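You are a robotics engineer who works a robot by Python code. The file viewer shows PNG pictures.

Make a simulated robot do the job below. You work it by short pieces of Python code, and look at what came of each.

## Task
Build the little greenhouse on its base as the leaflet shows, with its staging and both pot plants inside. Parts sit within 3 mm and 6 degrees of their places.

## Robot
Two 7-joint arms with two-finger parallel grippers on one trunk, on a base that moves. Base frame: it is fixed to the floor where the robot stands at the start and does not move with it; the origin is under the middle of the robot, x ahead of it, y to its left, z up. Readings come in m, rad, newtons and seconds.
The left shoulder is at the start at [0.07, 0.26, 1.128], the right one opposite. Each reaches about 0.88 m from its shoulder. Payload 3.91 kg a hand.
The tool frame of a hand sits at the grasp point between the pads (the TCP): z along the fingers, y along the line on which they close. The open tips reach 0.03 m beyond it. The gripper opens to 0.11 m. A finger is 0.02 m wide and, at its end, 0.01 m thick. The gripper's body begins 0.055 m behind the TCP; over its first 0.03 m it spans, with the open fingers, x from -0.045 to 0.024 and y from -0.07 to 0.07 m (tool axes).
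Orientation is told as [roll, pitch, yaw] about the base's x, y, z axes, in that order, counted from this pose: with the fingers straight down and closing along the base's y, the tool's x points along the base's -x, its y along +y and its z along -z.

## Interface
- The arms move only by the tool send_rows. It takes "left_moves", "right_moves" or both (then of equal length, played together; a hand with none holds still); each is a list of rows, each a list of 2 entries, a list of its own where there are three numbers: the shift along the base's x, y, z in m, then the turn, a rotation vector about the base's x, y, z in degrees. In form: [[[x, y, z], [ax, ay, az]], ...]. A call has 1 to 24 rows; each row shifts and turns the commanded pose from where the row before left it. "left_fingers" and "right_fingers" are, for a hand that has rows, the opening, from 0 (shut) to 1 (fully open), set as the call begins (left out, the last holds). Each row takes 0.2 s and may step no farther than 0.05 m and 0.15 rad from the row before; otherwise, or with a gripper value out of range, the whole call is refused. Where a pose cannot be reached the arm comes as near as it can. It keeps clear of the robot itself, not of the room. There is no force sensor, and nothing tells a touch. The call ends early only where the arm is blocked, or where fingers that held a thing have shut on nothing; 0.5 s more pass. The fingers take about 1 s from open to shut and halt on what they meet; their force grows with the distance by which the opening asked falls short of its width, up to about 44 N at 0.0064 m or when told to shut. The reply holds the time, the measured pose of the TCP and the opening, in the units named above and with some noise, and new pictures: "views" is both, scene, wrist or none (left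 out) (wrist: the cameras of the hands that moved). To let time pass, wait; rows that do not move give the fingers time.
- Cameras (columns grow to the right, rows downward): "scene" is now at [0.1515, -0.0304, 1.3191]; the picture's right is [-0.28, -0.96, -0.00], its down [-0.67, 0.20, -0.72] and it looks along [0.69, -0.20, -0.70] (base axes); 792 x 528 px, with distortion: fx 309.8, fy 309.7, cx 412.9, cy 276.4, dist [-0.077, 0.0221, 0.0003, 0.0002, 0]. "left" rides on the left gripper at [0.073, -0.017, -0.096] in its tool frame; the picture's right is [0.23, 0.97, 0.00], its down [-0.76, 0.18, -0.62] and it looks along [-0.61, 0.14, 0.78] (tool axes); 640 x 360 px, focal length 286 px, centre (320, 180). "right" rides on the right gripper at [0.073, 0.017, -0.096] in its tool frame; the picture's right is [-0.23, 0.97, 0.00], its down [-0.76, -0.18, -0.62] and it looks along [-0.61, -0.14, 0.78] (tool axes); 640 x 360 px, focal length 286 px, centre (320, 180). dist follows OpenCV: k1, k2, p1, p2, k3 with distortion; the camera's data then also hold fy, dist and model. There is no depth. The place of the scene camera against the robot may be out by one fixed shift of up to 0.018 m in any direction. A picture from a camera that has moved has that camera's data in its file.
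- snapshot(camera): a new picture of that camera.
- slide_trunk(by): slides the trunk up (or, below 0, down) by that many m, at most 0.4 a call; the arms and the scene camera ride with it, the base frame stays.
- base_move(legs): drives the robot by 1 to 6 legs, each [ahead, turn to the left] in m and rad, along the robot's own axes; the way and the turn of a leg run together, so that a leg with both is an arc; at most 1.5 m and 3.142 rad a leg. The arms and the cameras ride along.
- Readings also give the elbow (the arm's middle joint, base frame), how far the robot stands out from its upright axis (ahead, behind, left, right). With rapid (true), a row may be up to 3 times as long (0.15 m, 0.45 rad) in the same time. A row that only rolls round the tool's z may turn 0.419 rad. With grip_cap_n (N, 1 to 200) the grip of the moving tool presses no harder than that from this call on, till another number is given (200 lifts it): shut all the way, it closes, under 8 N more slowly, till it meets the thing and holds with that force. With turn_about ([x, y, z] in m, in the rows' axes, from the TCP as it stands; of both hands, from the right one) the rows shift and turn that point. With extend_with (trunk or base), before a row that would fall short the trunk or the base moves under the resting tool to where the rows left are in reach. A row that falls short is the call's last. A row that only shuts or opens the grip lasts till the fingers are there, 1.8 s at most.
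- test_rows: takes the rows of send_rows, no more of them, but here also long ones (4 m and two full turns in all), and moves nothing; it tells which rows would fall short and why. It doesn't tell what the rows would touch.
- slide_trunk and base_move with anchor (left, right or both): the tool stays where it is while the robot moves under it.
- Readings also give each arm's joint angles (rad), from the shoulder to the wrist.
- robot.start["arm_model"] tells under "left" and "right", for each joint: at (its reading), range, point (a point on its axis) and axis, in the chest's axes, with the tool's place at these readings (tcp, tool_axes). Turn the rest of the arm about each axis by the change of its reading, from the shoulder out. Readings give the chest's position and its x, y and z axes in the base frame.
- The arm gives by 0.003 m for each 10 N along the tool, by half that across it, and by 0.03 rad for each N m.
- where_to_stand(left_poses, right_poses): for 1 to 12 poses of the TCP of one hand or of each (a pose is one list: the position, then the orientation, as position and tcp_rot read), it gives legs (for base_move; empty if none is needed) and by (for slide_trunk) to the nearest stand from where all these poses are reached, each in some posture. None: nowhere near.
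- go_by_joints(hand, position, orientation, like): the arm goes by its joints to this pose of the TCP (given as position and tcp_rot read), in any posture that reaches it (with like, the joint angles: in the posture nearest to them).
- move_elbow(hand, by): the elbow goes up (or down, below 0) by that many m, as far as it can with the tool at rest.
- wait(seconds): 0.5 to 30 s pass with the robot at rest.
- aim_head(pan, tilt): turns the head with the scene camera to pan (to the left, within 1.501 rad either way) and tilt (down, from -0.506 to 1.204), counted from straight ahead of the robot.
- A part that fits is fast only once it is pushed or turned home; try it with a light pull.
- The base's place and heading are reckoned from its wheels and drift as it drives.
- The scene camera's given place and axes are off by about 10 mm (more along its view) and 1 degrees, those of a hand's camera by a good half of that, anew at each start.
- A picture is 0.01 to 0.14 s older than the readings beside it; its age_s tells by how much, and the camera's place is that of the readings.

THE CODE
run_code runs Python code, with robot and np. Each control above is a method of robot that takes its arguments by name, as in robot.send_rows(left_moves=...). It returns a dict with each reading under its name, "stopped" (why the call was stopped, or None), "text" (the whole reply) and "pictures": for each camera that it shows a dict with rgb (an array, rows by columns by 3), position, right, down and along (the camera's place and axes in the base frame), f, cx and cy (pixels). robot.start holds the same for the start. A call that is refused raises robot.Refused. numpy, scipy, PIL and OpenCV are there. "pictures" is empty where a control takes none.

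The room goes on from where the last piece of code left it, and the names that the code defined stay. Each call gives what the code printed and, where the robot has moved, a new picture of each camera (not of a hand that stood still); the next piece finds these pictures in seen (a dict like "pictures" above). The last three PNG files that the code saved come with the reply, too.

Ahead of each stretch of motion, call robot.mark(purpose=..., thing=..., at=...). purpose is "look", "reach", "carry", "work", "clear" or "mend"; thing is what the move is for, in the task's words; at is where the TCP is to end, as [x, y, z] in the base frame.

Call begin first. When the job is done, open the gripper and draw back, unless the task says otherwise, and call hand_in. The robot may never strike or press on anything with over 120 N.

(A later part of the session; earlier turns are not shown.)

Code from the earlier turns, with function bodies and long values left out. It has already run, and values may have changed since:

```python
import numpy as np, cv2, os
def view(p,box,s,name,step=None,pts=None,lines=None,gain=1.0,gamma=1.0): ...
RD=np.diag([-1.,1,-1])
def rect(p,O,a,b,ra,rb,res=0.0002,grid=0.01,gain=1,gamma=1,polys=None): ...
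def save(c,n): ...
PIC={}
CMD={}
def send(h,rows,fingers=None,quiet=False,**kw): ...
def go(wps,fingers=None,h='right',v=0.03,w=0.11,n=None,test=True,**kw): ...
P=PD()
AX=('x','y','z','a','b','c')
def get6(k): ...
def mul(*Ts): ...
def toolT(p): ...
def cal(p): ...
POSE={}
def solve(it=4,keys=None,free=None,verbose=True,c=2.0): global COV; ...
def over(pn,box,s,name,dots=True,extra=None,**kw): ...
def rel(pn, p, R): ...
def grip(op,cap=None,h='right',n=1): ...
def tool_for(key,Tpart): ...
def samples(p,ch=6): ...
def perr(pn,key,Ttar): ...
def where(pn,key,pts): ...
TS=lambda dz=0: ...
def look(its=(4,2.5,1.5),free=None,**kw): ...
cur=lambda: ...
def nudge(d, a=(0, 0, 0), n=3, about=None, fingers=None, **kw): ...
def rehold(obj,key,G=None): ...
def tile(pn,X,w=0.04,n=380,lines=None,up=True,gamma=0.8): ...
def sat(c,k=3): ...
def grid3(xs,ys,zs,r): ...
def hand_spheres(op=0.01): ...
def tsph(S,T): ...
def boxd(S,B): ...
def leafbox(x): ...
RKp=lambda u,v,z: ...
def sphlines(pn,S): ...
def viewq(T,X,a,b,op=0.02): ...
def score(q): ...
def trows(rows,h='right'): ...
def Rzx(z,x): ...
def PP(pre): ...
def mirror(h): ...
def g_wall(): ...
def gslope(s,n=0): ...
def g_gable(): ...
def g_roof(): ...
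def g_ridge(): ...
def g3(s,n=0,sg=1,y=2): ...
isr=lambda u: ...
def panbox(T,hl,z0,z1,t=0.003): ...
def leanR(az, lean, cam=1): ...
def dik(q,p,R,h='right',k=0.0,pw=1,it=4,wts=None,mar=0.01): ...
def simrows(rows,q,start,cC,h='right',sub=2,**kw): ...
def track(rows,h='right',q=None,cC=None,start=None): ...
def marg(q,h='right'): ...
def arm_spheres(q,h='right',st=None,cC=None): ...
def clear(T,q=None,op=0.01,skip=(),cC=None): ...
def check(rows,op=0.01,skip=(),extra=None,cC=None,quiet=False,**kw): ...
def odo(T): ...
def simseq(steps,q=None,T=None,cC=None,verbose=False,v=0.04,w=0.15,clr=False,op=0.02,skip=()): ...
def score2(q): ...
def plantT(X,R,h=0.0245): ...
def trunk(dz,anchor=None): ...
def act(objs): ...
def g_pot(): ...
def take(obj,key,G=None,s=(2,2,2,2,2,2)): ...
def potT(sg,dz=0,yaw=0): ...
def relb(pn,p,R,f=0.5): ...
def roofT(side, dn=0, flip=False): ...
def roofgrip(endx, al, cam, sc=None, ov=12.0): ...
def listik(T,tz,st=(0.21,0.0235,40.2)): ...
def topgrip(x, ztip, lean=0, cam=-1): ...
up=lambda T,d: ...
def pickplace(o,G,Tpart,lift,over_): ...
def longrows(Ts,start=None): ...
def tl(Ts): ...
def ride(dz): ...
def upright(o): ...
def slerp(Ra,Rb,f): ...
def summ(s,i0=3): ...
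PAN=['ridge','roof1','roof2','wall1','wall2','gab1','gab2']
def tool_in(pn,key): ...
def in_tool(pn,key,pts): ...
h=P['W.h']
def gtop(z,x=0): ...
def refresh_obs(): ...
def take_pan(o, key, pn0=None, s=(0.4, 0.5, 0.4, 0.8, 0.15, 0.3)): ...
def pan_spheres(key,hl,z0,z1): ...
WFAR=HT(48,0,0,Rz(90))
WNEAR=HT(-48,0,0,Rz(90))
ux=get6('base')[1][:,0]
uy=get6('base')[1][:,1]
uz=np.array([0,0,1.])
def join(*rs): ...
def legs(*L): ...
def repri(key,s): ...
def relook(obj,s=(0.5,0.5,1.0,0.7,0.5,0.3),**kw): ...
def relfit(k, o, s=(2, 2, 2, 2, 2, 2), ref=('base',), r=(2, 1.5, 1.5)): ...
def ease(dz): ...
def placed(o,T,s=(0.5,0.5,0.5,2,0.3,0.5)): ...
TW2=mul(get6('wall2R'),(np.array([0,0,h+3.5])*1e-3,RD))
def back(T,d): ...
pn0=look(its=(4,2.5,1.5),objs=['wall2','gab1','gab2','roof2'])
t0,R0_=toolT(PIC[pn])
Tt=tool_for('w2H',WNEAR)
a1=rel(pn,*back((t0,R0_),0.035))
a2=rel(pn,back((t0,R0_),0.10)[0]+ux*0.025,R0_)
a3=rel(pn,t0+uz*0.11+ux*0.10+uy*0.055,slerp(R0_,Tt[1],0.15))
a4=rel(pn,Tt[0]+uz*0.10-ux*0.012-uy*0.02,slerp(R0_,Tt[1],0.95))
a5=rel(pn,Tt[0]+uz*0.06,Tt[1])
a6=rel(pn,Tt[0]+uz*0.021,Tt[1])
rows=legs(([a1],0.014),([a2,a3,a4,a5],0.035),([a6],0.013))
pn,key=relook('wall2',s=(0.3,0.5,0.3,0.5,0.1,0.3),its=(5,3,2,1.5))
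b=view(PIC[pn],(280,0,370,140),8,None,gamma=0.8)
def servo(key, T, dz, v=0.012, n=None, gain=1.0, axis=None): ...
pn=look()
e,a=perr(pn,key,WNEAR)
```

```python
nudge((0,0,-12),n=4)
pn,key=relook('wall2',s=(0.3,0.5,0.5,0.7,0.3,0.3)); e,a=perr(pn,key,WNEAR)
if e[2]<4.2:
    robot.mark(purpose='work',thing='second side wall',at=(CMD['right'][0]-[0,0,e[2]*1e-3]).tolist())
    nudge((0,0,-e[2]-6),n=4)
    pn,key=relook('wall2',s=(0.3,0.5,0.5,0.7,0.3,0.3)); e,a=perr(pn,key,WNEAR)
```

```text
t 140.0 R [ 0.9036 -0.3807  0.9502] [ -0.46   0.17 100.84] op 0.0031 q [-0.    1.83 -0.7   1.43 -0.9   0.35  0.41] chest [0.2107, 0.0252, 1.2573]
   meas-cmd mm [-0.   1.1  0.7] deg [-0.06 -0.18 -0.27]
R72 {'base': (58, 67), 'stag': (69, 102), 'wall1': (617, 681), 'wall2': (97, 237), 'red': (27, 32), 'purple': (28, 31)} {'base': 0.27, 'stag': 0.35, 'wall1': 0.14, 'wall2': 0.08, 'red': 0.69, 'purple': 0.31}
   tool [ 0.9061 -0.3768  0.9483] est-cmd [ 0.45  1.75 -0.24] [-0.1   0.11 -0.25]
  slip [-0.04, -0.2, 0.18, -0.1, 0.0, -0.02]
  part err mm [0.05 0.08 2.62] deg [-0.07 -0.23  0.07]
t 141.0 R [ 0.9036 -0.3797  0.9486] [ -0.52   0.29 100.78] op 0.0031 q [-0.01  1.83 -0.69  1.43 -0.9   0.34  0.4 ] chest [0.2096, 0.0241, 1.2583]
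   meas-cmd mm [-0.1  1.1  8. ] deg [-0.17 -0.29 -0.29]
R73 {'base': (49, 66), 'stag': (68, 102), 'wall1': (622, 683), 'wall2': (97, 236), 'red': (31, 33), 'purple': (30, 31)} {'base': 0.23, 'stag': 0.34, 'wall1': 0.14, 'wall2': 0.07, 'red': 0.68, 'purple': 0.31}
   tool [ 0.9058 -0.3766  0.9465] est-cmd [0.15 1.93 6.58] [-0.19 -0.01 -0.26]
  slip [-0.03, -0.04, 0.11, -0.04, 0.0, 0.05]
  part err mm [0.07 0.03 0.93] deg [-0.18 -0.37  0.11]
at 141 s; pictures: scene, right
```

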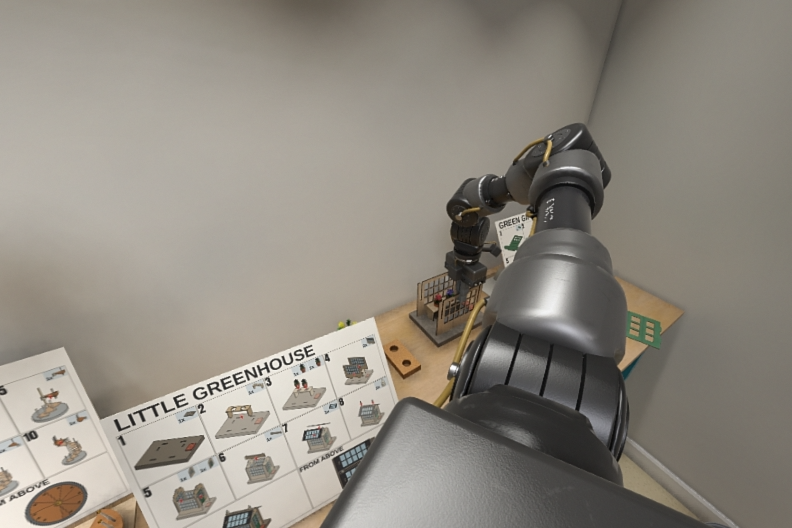

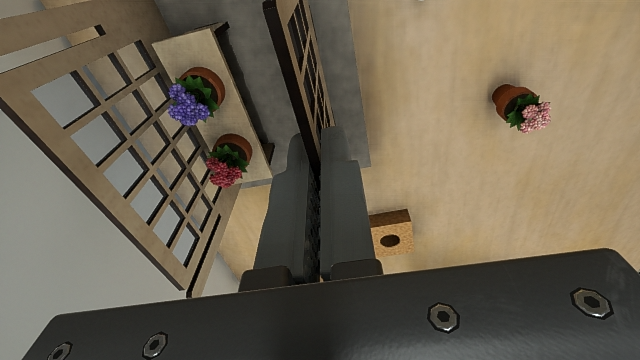

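```python
ease(8.4)
pn,key=relook('wall2',s=(0.3,0.5,0.5,0.7,0.3,0.3)); e,a=perr(pn,key,WNEAR)
```

```text
t 142.2 R [ 0.9038 -0.3781  0.9495] [ -0.06   0.   100.78] op 0.0031 q [-0.01  1.83 -0.68  1.42 -0.91  0.35  0.4 ] chest [0.2113, 0.0239, 1.257]
   meas-cmd mm [0.6 2.2 0.1] deg [-0.03  0.15 -0.3 ]
R74 {'base': (56, 67), 'stag': (64, 102), 'wall1': (623, 681), 'wall2': (97, 237), 'red': (29, 32), 'purple': (30, 31)} {'base': 0.24, 'stag': 0.29, 'wall1': 0.14, 'wall2': 0.07, 'red': 0.81, 'purple': 0.33}
   tool [ 0.9067 -0.3766  0.9478] est-cmd [ 1.11  1.91 -0.53] [-0.16  0.39 -0.29]
  slip [-0.03, 0.02, 0.07, 0.01, 0.01, -0.0]
  part err mm [0.12 0.04 2.29] deg [-0.08  0.02  0.08]
at 142 s; pictures: scene
```

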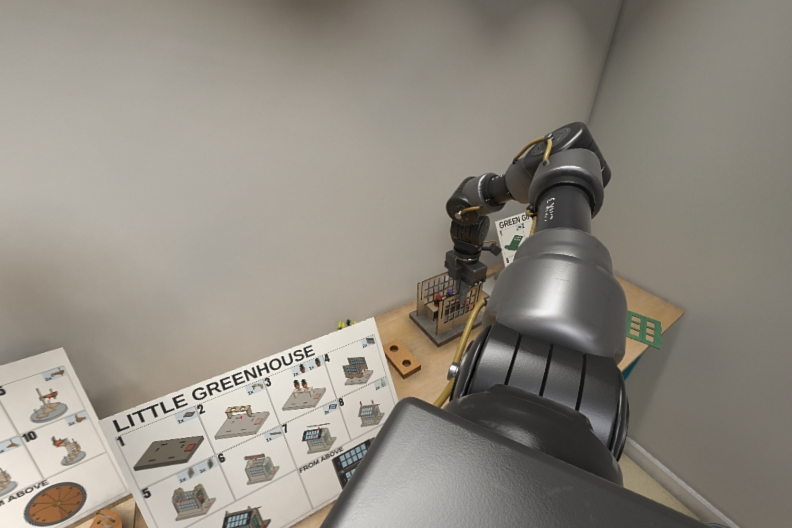

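```python
nudge((0,0,-14),n=5)
pn,key=relook('wall2',s=(0.3,0.5,1.0,0.7,0.3,0.3)); e,a=perr(pn,key,WNEAR)
```

```text
t 143.4 R [ 0.9039 -0.3794  0.9488] [ -0.46   0.29 100.73] op 0.0031 q [-0.03  1.82 -0.66  1.41 -0.91  0.34  0.39] chest [0.2076, 0.0253, 1.2568]
   meas-cmd mm [ 0.3  1.5 12.8] deg [-0.13 -0.22 -0.28]
R75 {'base': (56, 66), 'stag': (69, 102), 'wall1': (618, 683), 'wall2': (98, 239), 'red': (30, 32), 'purple': (30, 31)} {'base': 0.29, 'stag': 0.31, 'wall1': 0.13, 'wall2': 0.08, 'red': 0.86, 'purple': 0.27}
   tool [ 0.9064 -0.3765  0.9465] est-cmd [ 0.78  2.06 12.15] [-0.19  0.02 -0.31]
  slip [-0.04, 0.44, 0.04, 0.22, 0.01, -0.05]
  part err mm [ 0.18 -0.02  1.  ] deg [-0.2  -0.11  0.01]
at 143 s; pictures: scene, left
```

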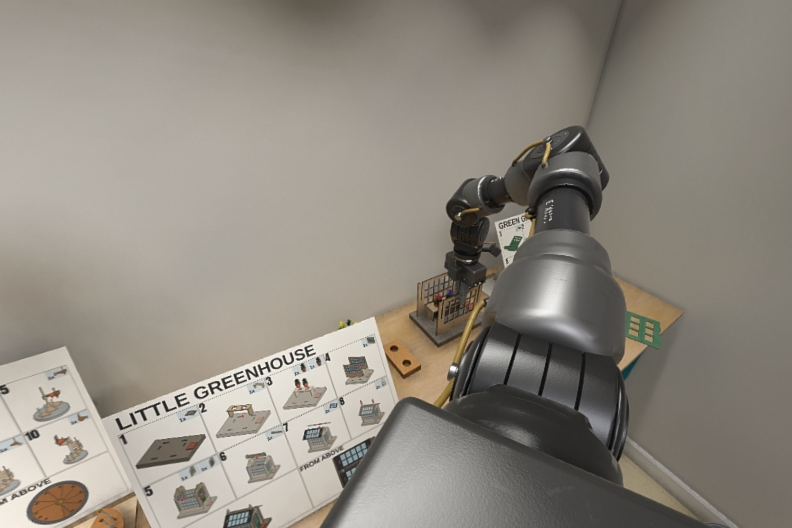

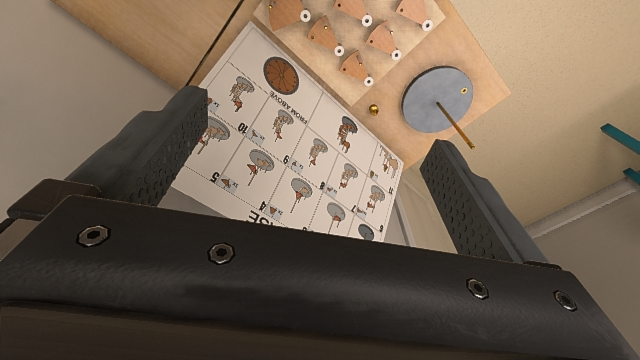

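```python
ease(13.8)
pn,key=relook('wall2',s=(0.3,0.5,0.5,0.7,0.3,0.3)); e,a=perr(pn,key,WNEAR)
```

```text
t 144.7 R [ 0.9035 -0.3797  0.9511] [ -0.11   0.11 100.67] op 0.0031 q [-0.01  1.83 -0.68  1.42 -0.91  0.35  0.4 ] chest [0.2111, 0.0249, 1.2579]
   meas-cmd mm [0.2 1.6 1.7] deg [-0.12  0.14 -0.32]
R76 {'base': (55, 67), 'stag': (62, 102), 'wall1': (616, 679), 'wall2': (96, 238), 'red': (26, 32), 'purple': (29, 31)} {'base': 0.27, 'stag': 0.33, 'wall1': 0.13, 'wall2': 0.08, 'red': 0.98, 'purple': 0.29}
   tool [ 0.9067 -0.3766  0.9486] est-cmd [1.08 1.92 0.46] [-0.18  0.38 -0.29]
  slip [-0.01, -0.39, -0.01, -0.19, 0.01, 0.03]
  part err mm [ 0.06 -0.03  3.11] deg [-0.12  0.04  0.05]
at 145 s; pictures: scene, left
```

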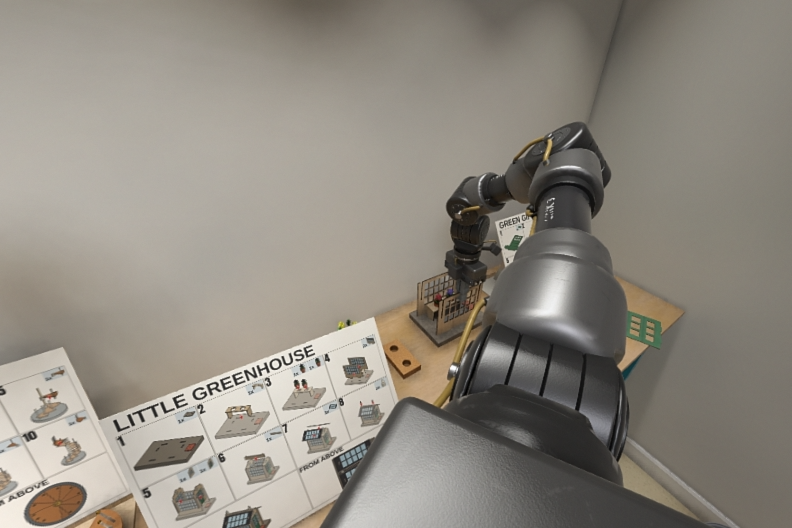

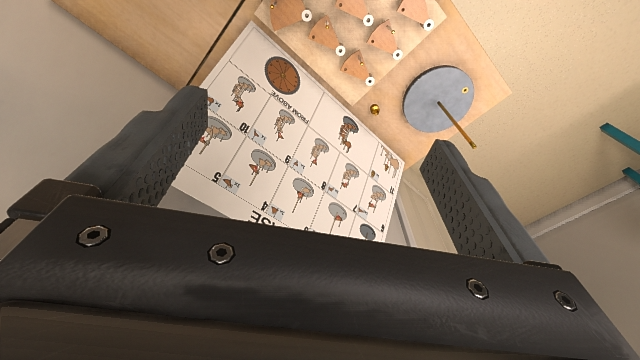

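```python
nudge((0,0,-3.6),n=2)
robot.mark(purpose='clear',thing='second side wall',at=(CMD['right'][0]+[0,0,0.045]).tolist())
grip(0.026)
placed('wall2',WNEAR)
pn=look(its=(5,3,2,1.5),free=['wall2P']); perr(pn,'wall2P',WNEAR)
# refine wall shape and placed poses
ks=('R48','R49','R50','R51','R11','R12','R2','R66','R67','R68','R70','R71','R72','R74',pn)
solve(3,keys=lambda k:k[0] in ks,free=lambda u:u.startswith(tuple('pic%s.'%k for k in ks)+('W.','wall1P','wall2P','wall1R','wall2R','G.','gab1R','gab2R')))
print({k:round(float(v),2) for k,v in P.items() if k[:2] in ('W.','G.')}); perr(pn,'wall1P',WFAR); perr(pn,'wall2P',WNEAR)
for o in ['gab1R','gab2R','wall1R']: print(o,[round(float(P[o+'.'+a]),2) for a in AX])
over('R69',(70,0,330,280),4,'a.png',gamma=0.6); save(view(PIC['R1'],(160,130,420,310),5,None,gamma=0.6),'b.png'); save(view(PIC['R2'],(0,0,260,160),5,None,gamma=0.6),'c.png')
```

```text
t 145.4 R [ 0.9052 -0.3782  0.9484] [ -0.23   0.17 100.67] op 0.0031 q [-0.02  1.82 -0.66  1.42 -0.92  0.34  0.4 ] chest [0.2112, 0.0244, 1.2569]
   meas-cmd mm [1.6 2.2 2.3] deg [-0.14  0.09 -0.34]
t 146.3 R [ 0.9037 -0.3796  0.9462] [ -0.23   0.17 100.67] op 0.0259 q [-0.02  1.82 -0.67  1.42 -0.91  0.34  0.4 ] chest [0.2112, 0.0247, 1.2567]
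   meas-cmd mm [0.5 1.8 0.1] deg [-0.17  0.06 -0.35]
R77 {'base': (38, 55), 'stag': (54, 84), 'wall1': (581, 639), 'wall2': (173, 478), 'red': (25, 28), 'purple': (31, 31)} {'base': 0.33, 'stag': 0.33, 'wall1': 0.15, 'wall2': 0.08, 'red': 0.82, 'purple': 0.27}
   tool [ 0.9066 -0.3763  0.9439] est-cmd [ 1.02  2.21 -0.65] [-0.28  0.34 -0.28]
  part err mm [0.23 0.15 0.45] deg [-0.16  0.12  0.1 ]
solve n 11759 med 0.18 >3: 162 step 0.092
{'W.hl': 78.0, 'W.h': 124.85, 'W.gx': 65.95, 'W.sw': 2.26, 'W.sb': 59.78, 'W.cx': 1.66, 'W.cz': 2.17, 'W.px': 19.15, 'W.wx': 8.05, 'W.z0': 47.93, 'W.pz': 27.34, 'W.wz': 12.15, 'W.t': 3.97, 'W.tl': 10.05, 'W.th': 8.49, 'G.hl': 60.98, 'G.ha': 163.13, 'G.be': 35.08, 'G.sw': 2.28, 'G.st': 60.69, 'G.cx': 2.88, 'G.cz': 4.99, 'G.nb': 151.08, 'G.nw': 2.33, 'G.ts': 48.84, 'G.tl': 8.29, 'G.th': 6.83, 'G.oz': 131.33, 'G.or': 8.9, 'G.t': 4.02}
  part err mm [0.14 0.44 0.29] deg [-0.13  0.15  0.13]
  part err mm [0.22 0.1  0.44] deg [-0.13 -0.01  0.13]
gab1R [697.37, -608.8, 801.63, 0.09, 0.11, 10.72]
gab2R [703.42, -639.38, 801.43, 0.04, 0.03, 10.78]
wall1R [685.91, -548.29, 814.24, 3.17, 0.09, 10.77]
at 146 s; pictures: scene, right, a.png, b.png, c.png
```

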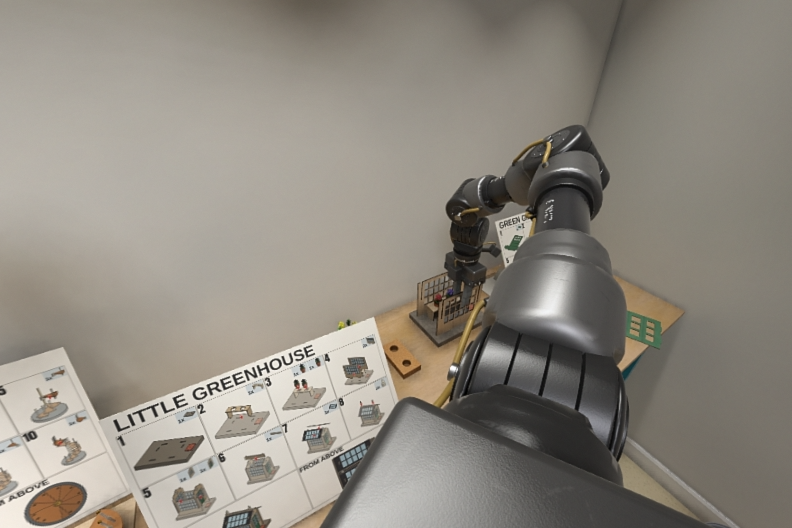

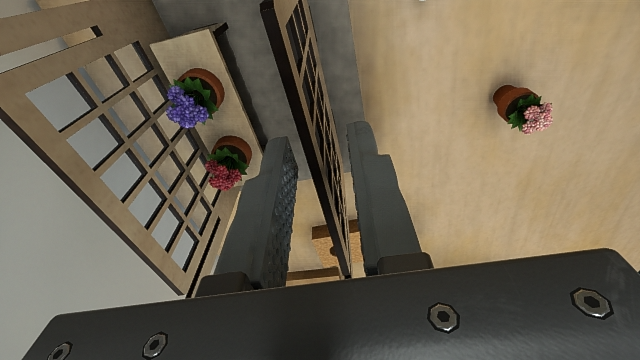

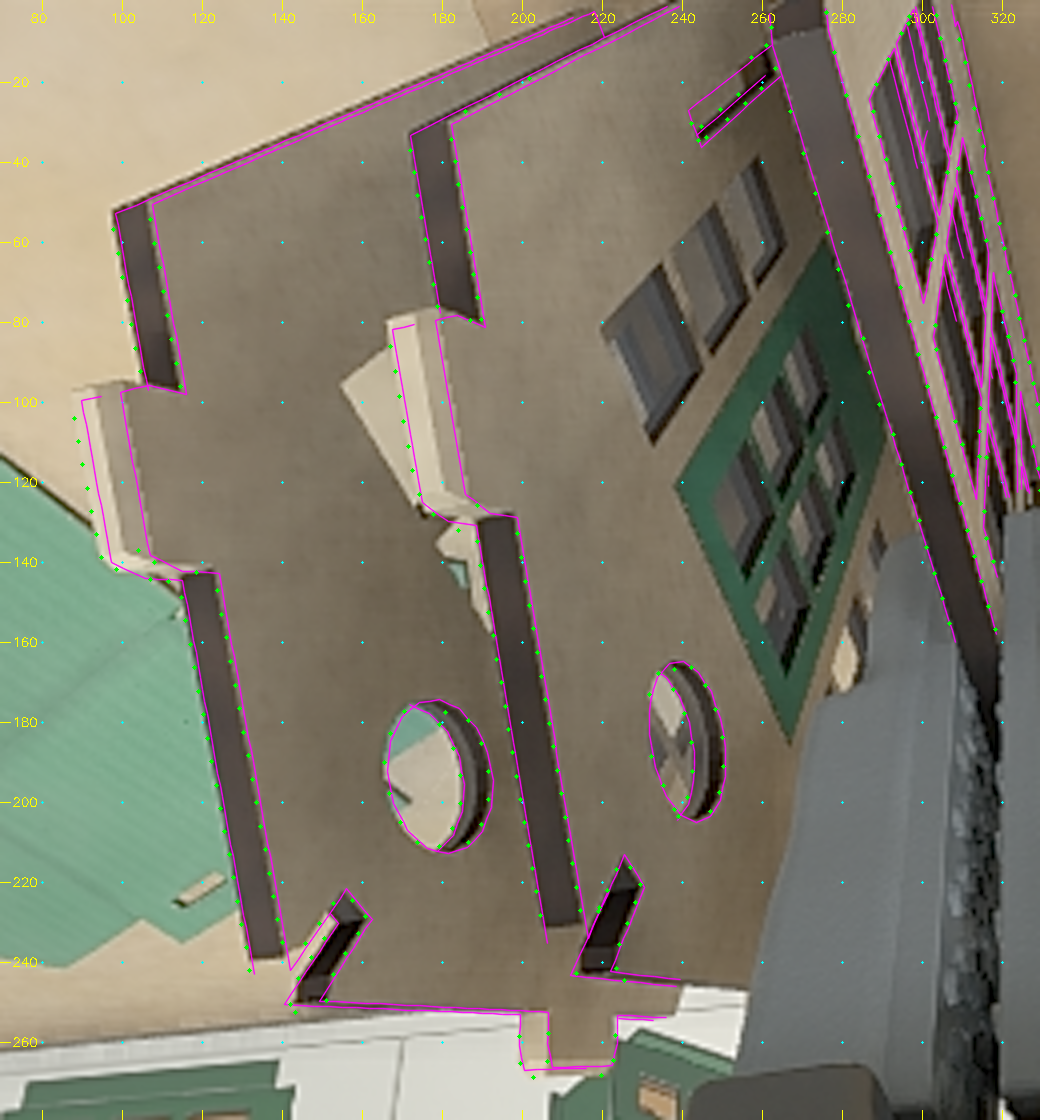

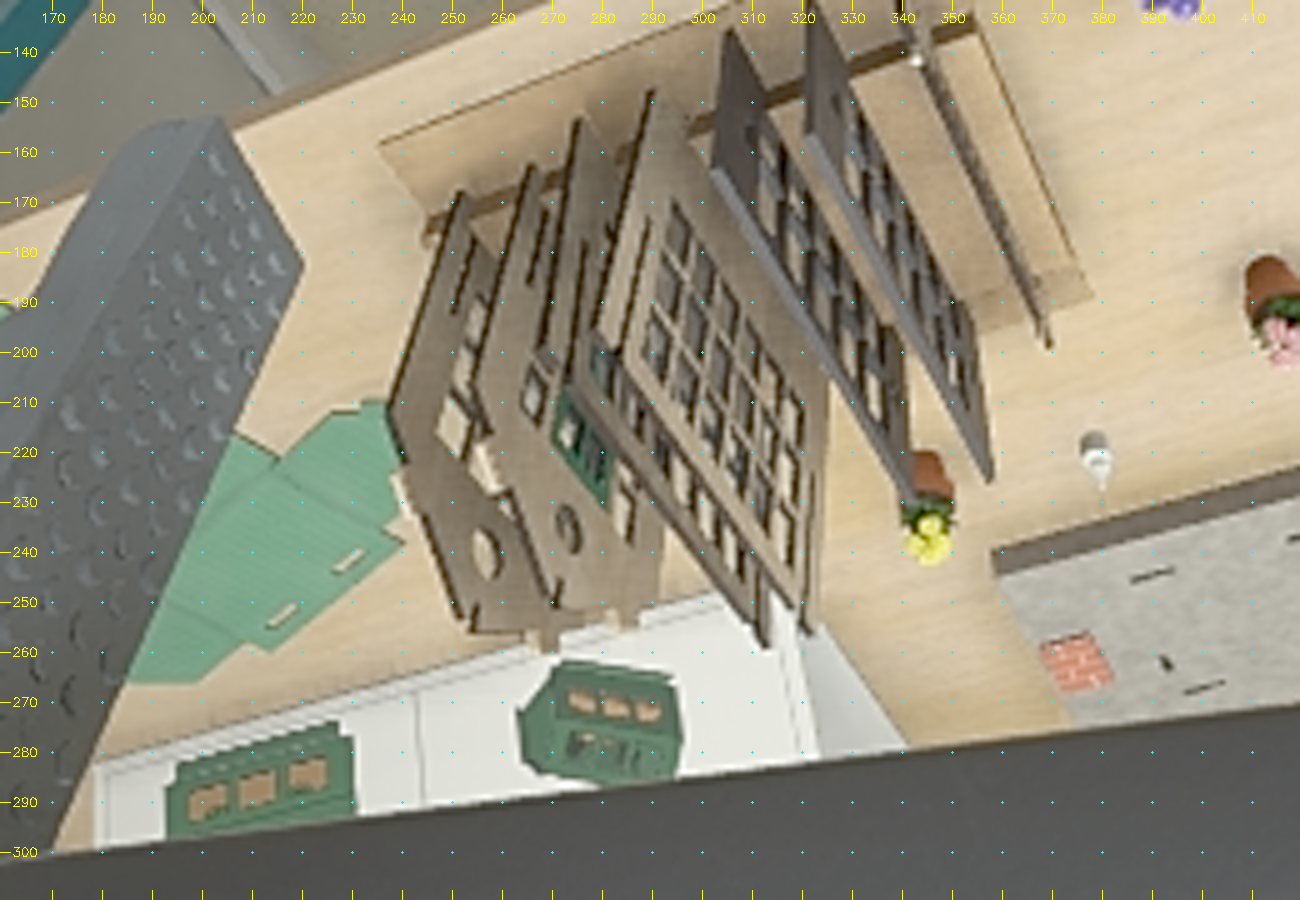

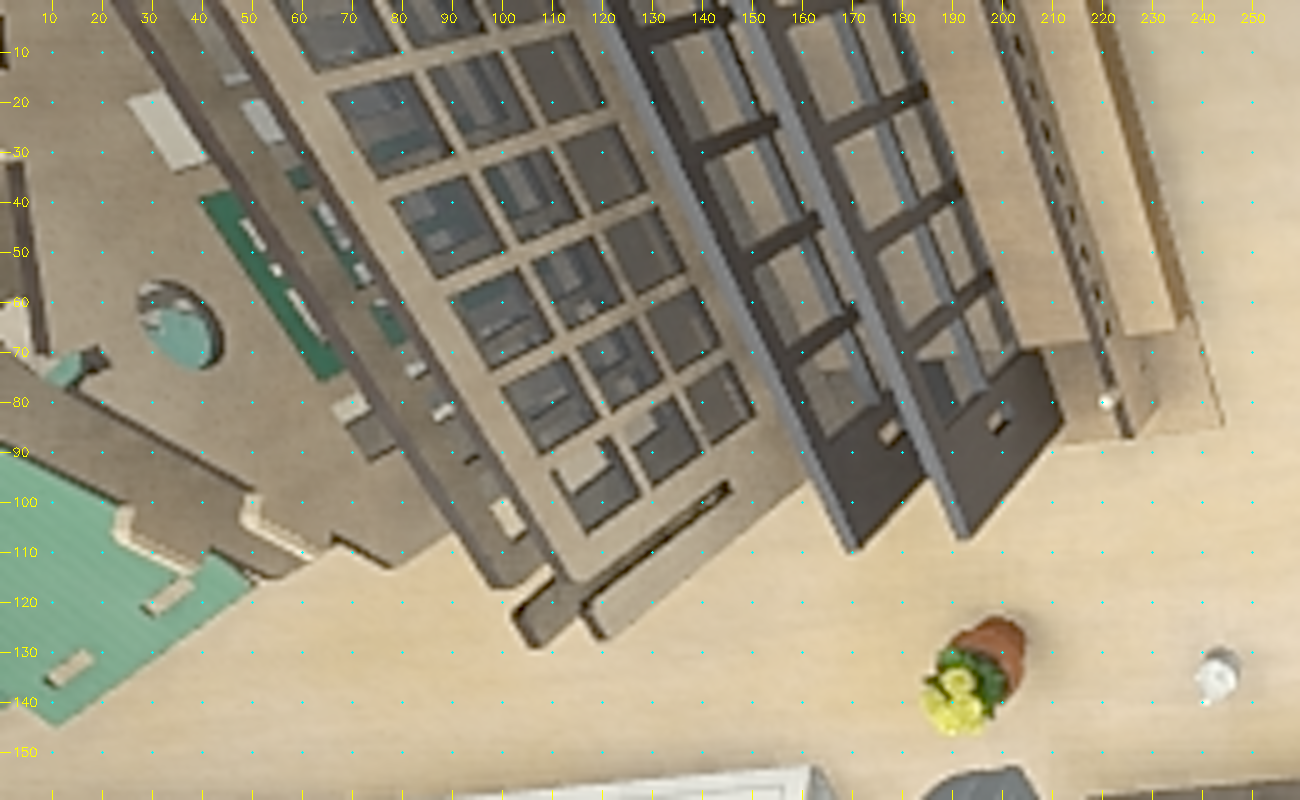

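```python
refresh_obs(); pn=cur(); t0,R0_=toolT(PIC[pn])
TG2=mul(get6('gab2R'),(np.array([0,0,164.])*1e-3,RD))
w1=rel(pn,t0+[0,0,0.045],R0_); w2=rel(pn,t0+[-0.04,-0.05,0.08],slerp(R0_,TG2[1],0.2)); w3=rel(pn,TG2[0]+[0.025,0.035,0.07],slerp(R0_,TG2[1],0.95)); w4=rel(pn,*back(TG2,0.057)); w5=rel(pn,*back(TG2,0.038))
rows=legs(([w1],0.013),([w2,w3,w4],0.035),([w5],0.01)); check(rows,0.018); assert trows(rows)
go([w1],v=0.013)
robot.mark(purpose='reach',thing='plain gable',at=rel(pn,*TG2)[0].tolist())
send('right',legs(([w2,w3,w4],0.035),([w5],0.01)),0.018)
pn=look(its=(4,2.5,1.5)); tool_in(pn,'gab2R'); over(pn,(200,0,480,280),4,'a.png',gamma=0.6)
```

```text
rows 21 {'gab1': (15, 20), 'gab2': (12, 20), 'red': (43, 0), 'purple': (46, 0), 'wall2': (2, 0)} ok True marg 0.37 end q [ 0.9   2.16 -1.83  1.22 -0.85  0.6   1.33]
t 147.7 R [ 0.904  -0.3798  0.9906] [ -0.23   0.17 100.67] op 0.0259 q [ 0.03  1.91 -0.69  1.46 -0.94  0.4   0.41] chest [0.2117, 0.0243, 1.2567]
   meas-cmd mm [0.8 1.5 0. ] deg [-0.16  0.07 -0.32]
t 151.5 R [ 0.6996 -0.6413  1.0049] [ 0.   -0.4  10.66] op 0.018 q [ 0.91  2.17 -1.82  1.24 -0.87  0.58  1.33] chest [0.2117, 0.0243, 1.2568]
   meas-cmd mm [-0.4  2.9 -0.1] deg [ 0.23 -0.13 -0.27]
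R78 {'base': (91, 103), 'stag': (2, 9), 'ridge': (7, 17), 'roof1': (118, 222), 'roof2': (173, 260), 'wall1': (4, 5), 'wall2': (94, 131), 'gab1': (61, 104), 'gab2': (66, 114)} {'base': 0.18, 'stag': 1.49, 'ridge': 1.07, 'roof1': 1.27, 'roof2': 0.76, 'wall1': 1.04, 'wall2': 0.49, 'gab1': 0.48, 'gab2': 0.81}
   tool [ 0.7017 -0.6407  1.003 ] est-cmd [-1.1   0.89 -0.97] [ 0.47 -0.17 -0.27]
  tool in gab2R [ -2.04  -0.81 201.61] [ 0.17 -0.43 -0.02]
at 152 s; pictures: scene, right, a.png
```

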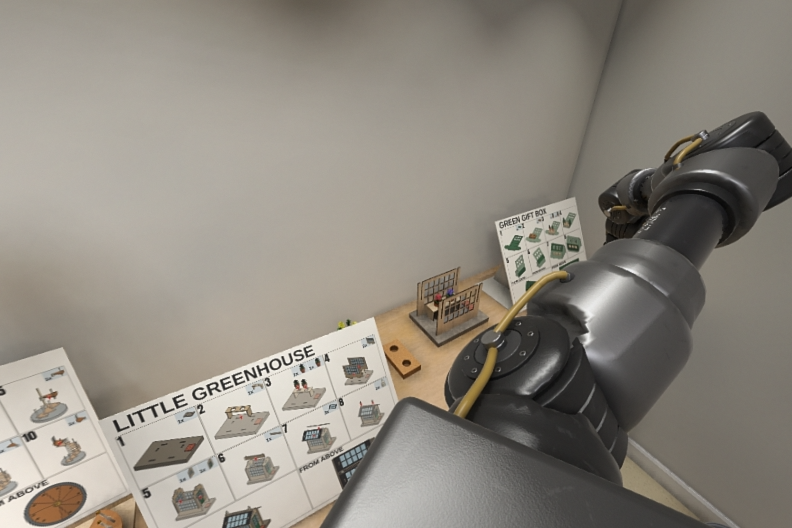

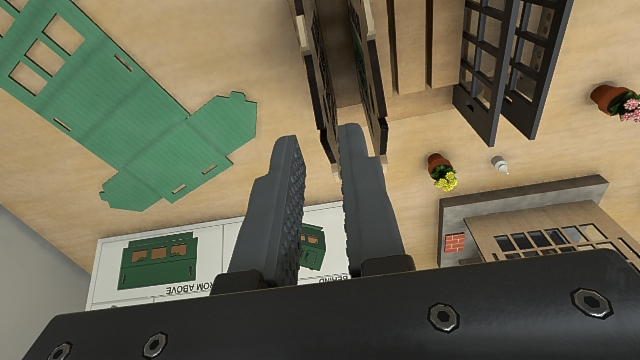

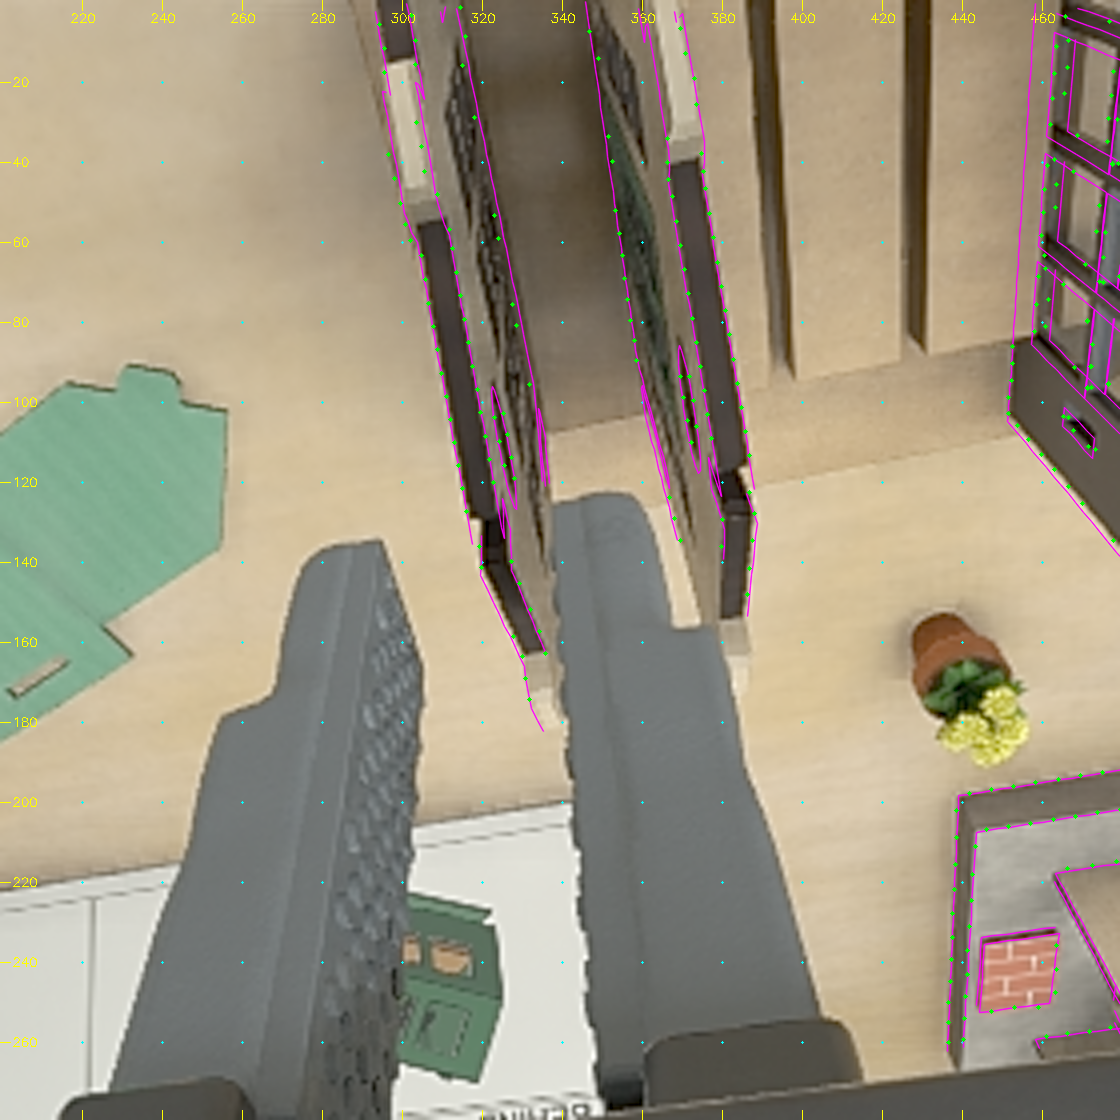

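```python
ims=[]
for k,o in [('R52','gab1'),('R52','gab2'),('R50','gab1'),('R11','gab1')]:
    t,R=get6(o+'R'); L=g_gable()[0][0]
    ims.append(rect(cal(k),t+R[:,1]*0.002,R[:,0],R[:,2],(-0.068,0.068),(0.112,0.17),res=0.00011,grid=0.01,gamma=0.6,polys=[np.r_[l,l[:1]]*1e-3 for l in L]))
save(np.vstack(ims[:2]),'a.png'); save(np.vstack(ims[2:]),'b.png'); over(pn,(420,0,640,280),4,'c.png',gamma=0.6)
```

```text
at 152 s; pictures: a.png, b.png, c.png
```

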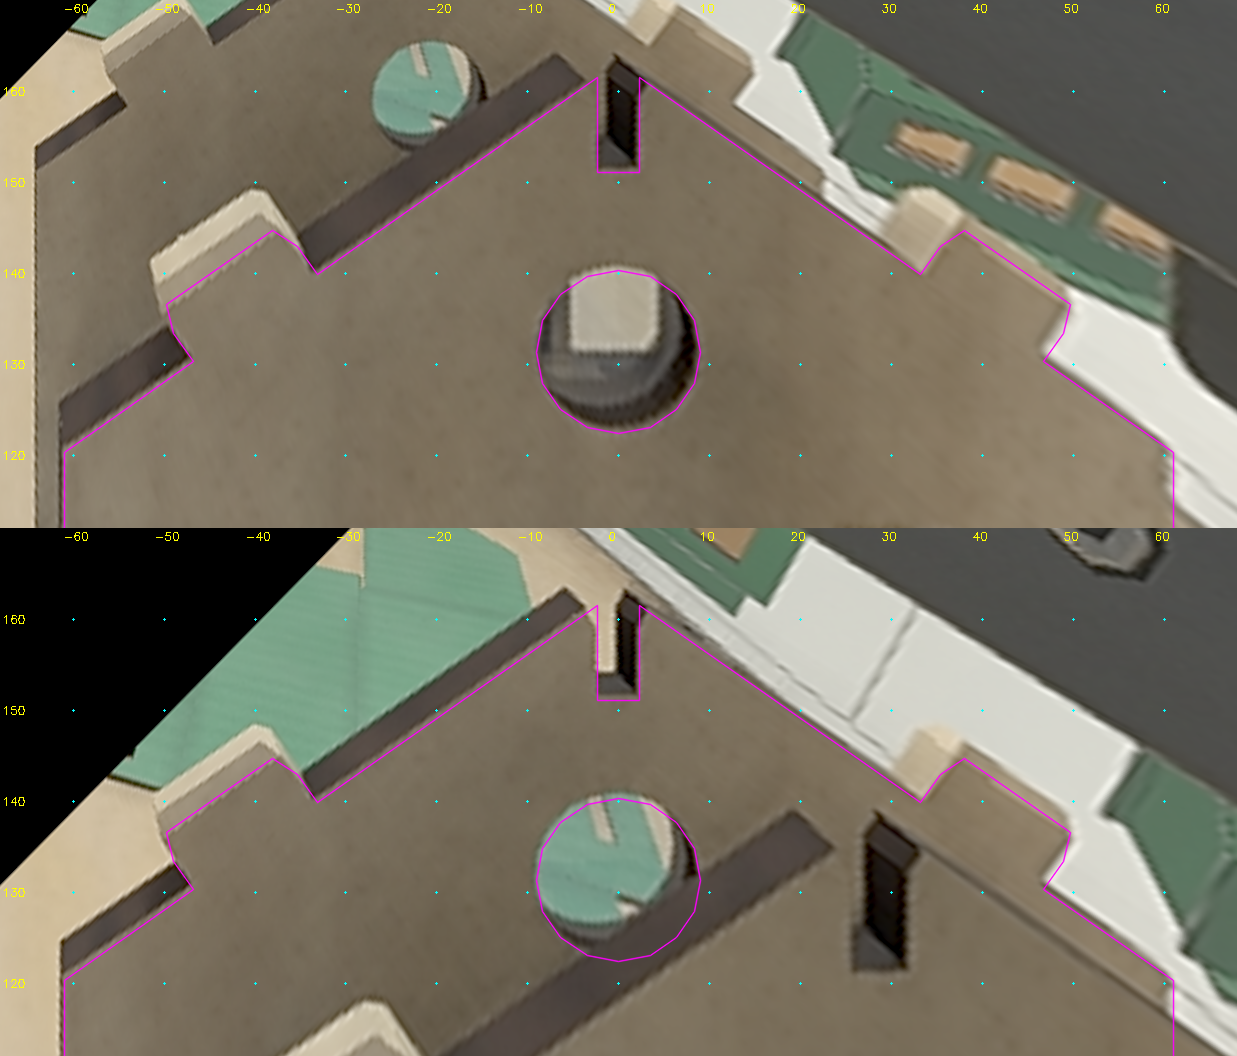

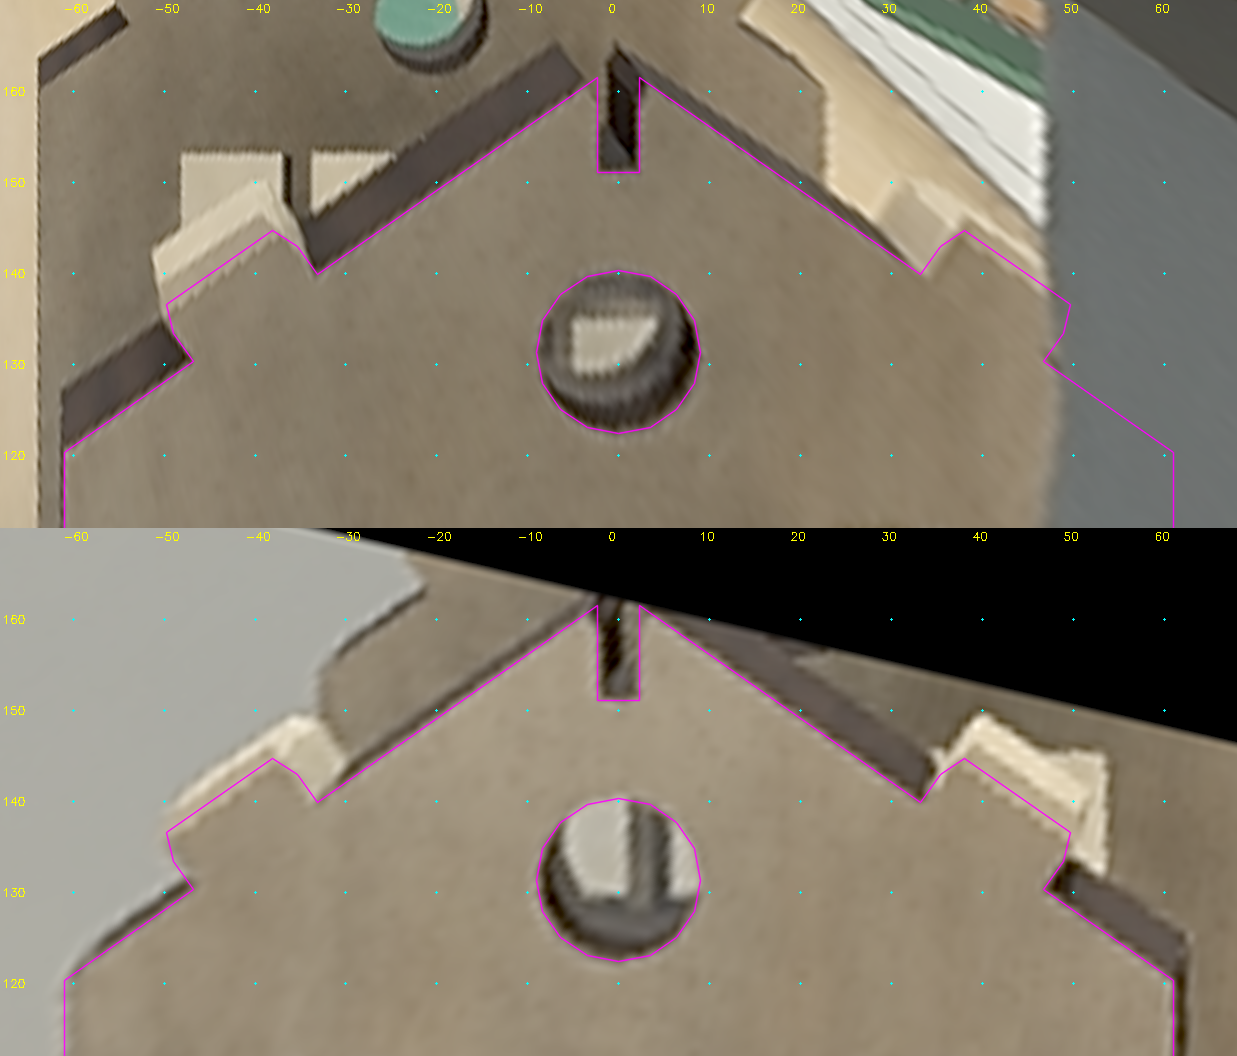

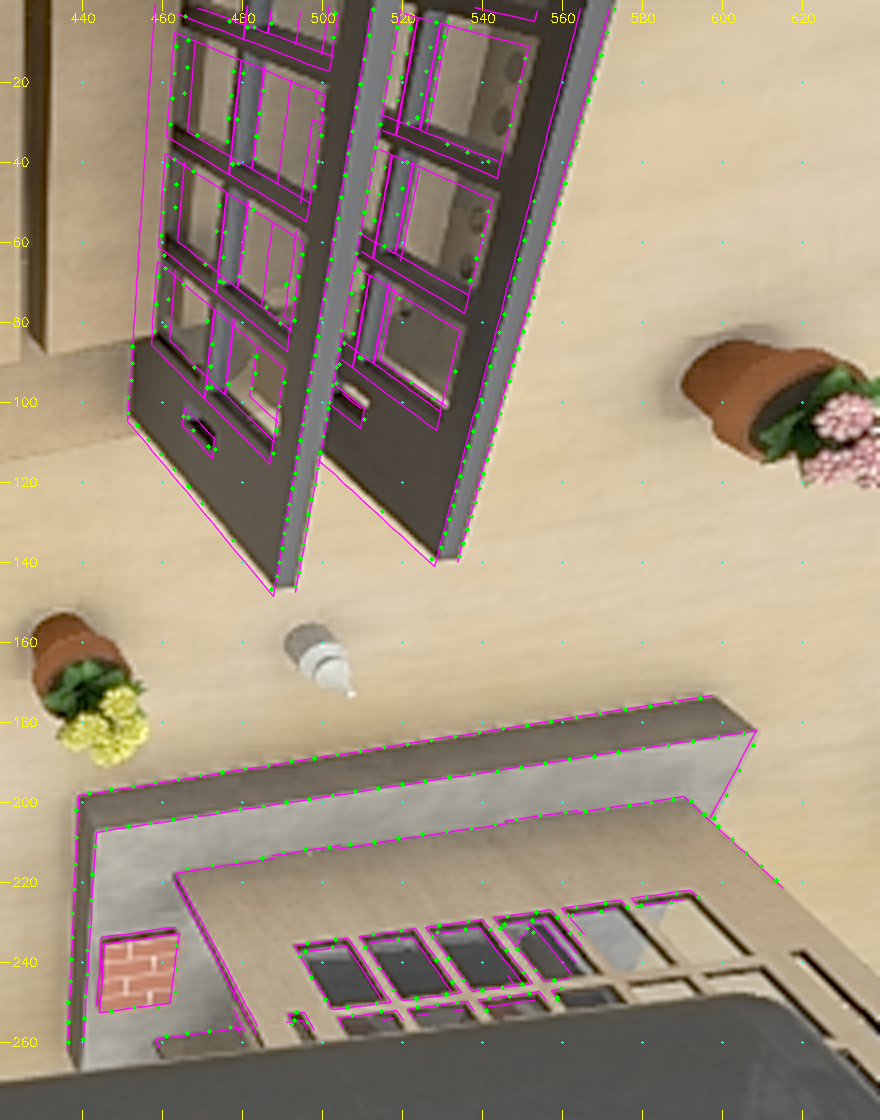

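```python
ims=[]
for k,o,sg in [('R78','roof2',-1),('R69','roof1',-1),('R11','roof2',1),('R2','roof1',1)]:
    t,R=get6(o+'R'); L=g_roof()[0][0]
    ims.append(rect(cal(k),t+R[:,1]*0.002*sg,R[:,0],R[:,2],(-0.09,0.09),(-0.005,0.092),res=0.0002,grid=0.01,gamma=0.5,polys=[np.r_[l,l[:1]]*1e-3 for l in L]))
save(np.vstack([np.hstack(ims[:2]),np.hstack(ims[2:])]),'a.png')
ims=[]
for k,o,sg in [('R52','ridge',-1),('R69','ridge',-1),('R67','ridge',-1),('R78','ridge',-1)]:
    t,R=get6(o+'R'); L=g_ridge()[0][0]
    ims.append(rect(cal(k),t+R[:,1]*0.002*sg,R[:,0],R[:,2],(-0.05,0.09),(-0.005,0.042),res=0.00016,grid=0.01,gamma=0.5,polys=[np.r_[l,l[:1]]*1e-3 for l in L]))
save(np.vstack([np.hstack(ims[:2]),np.hstack(ims[2:])]),'b.png')
```

```text
at 152 s; pictures: a.png, b.png
```

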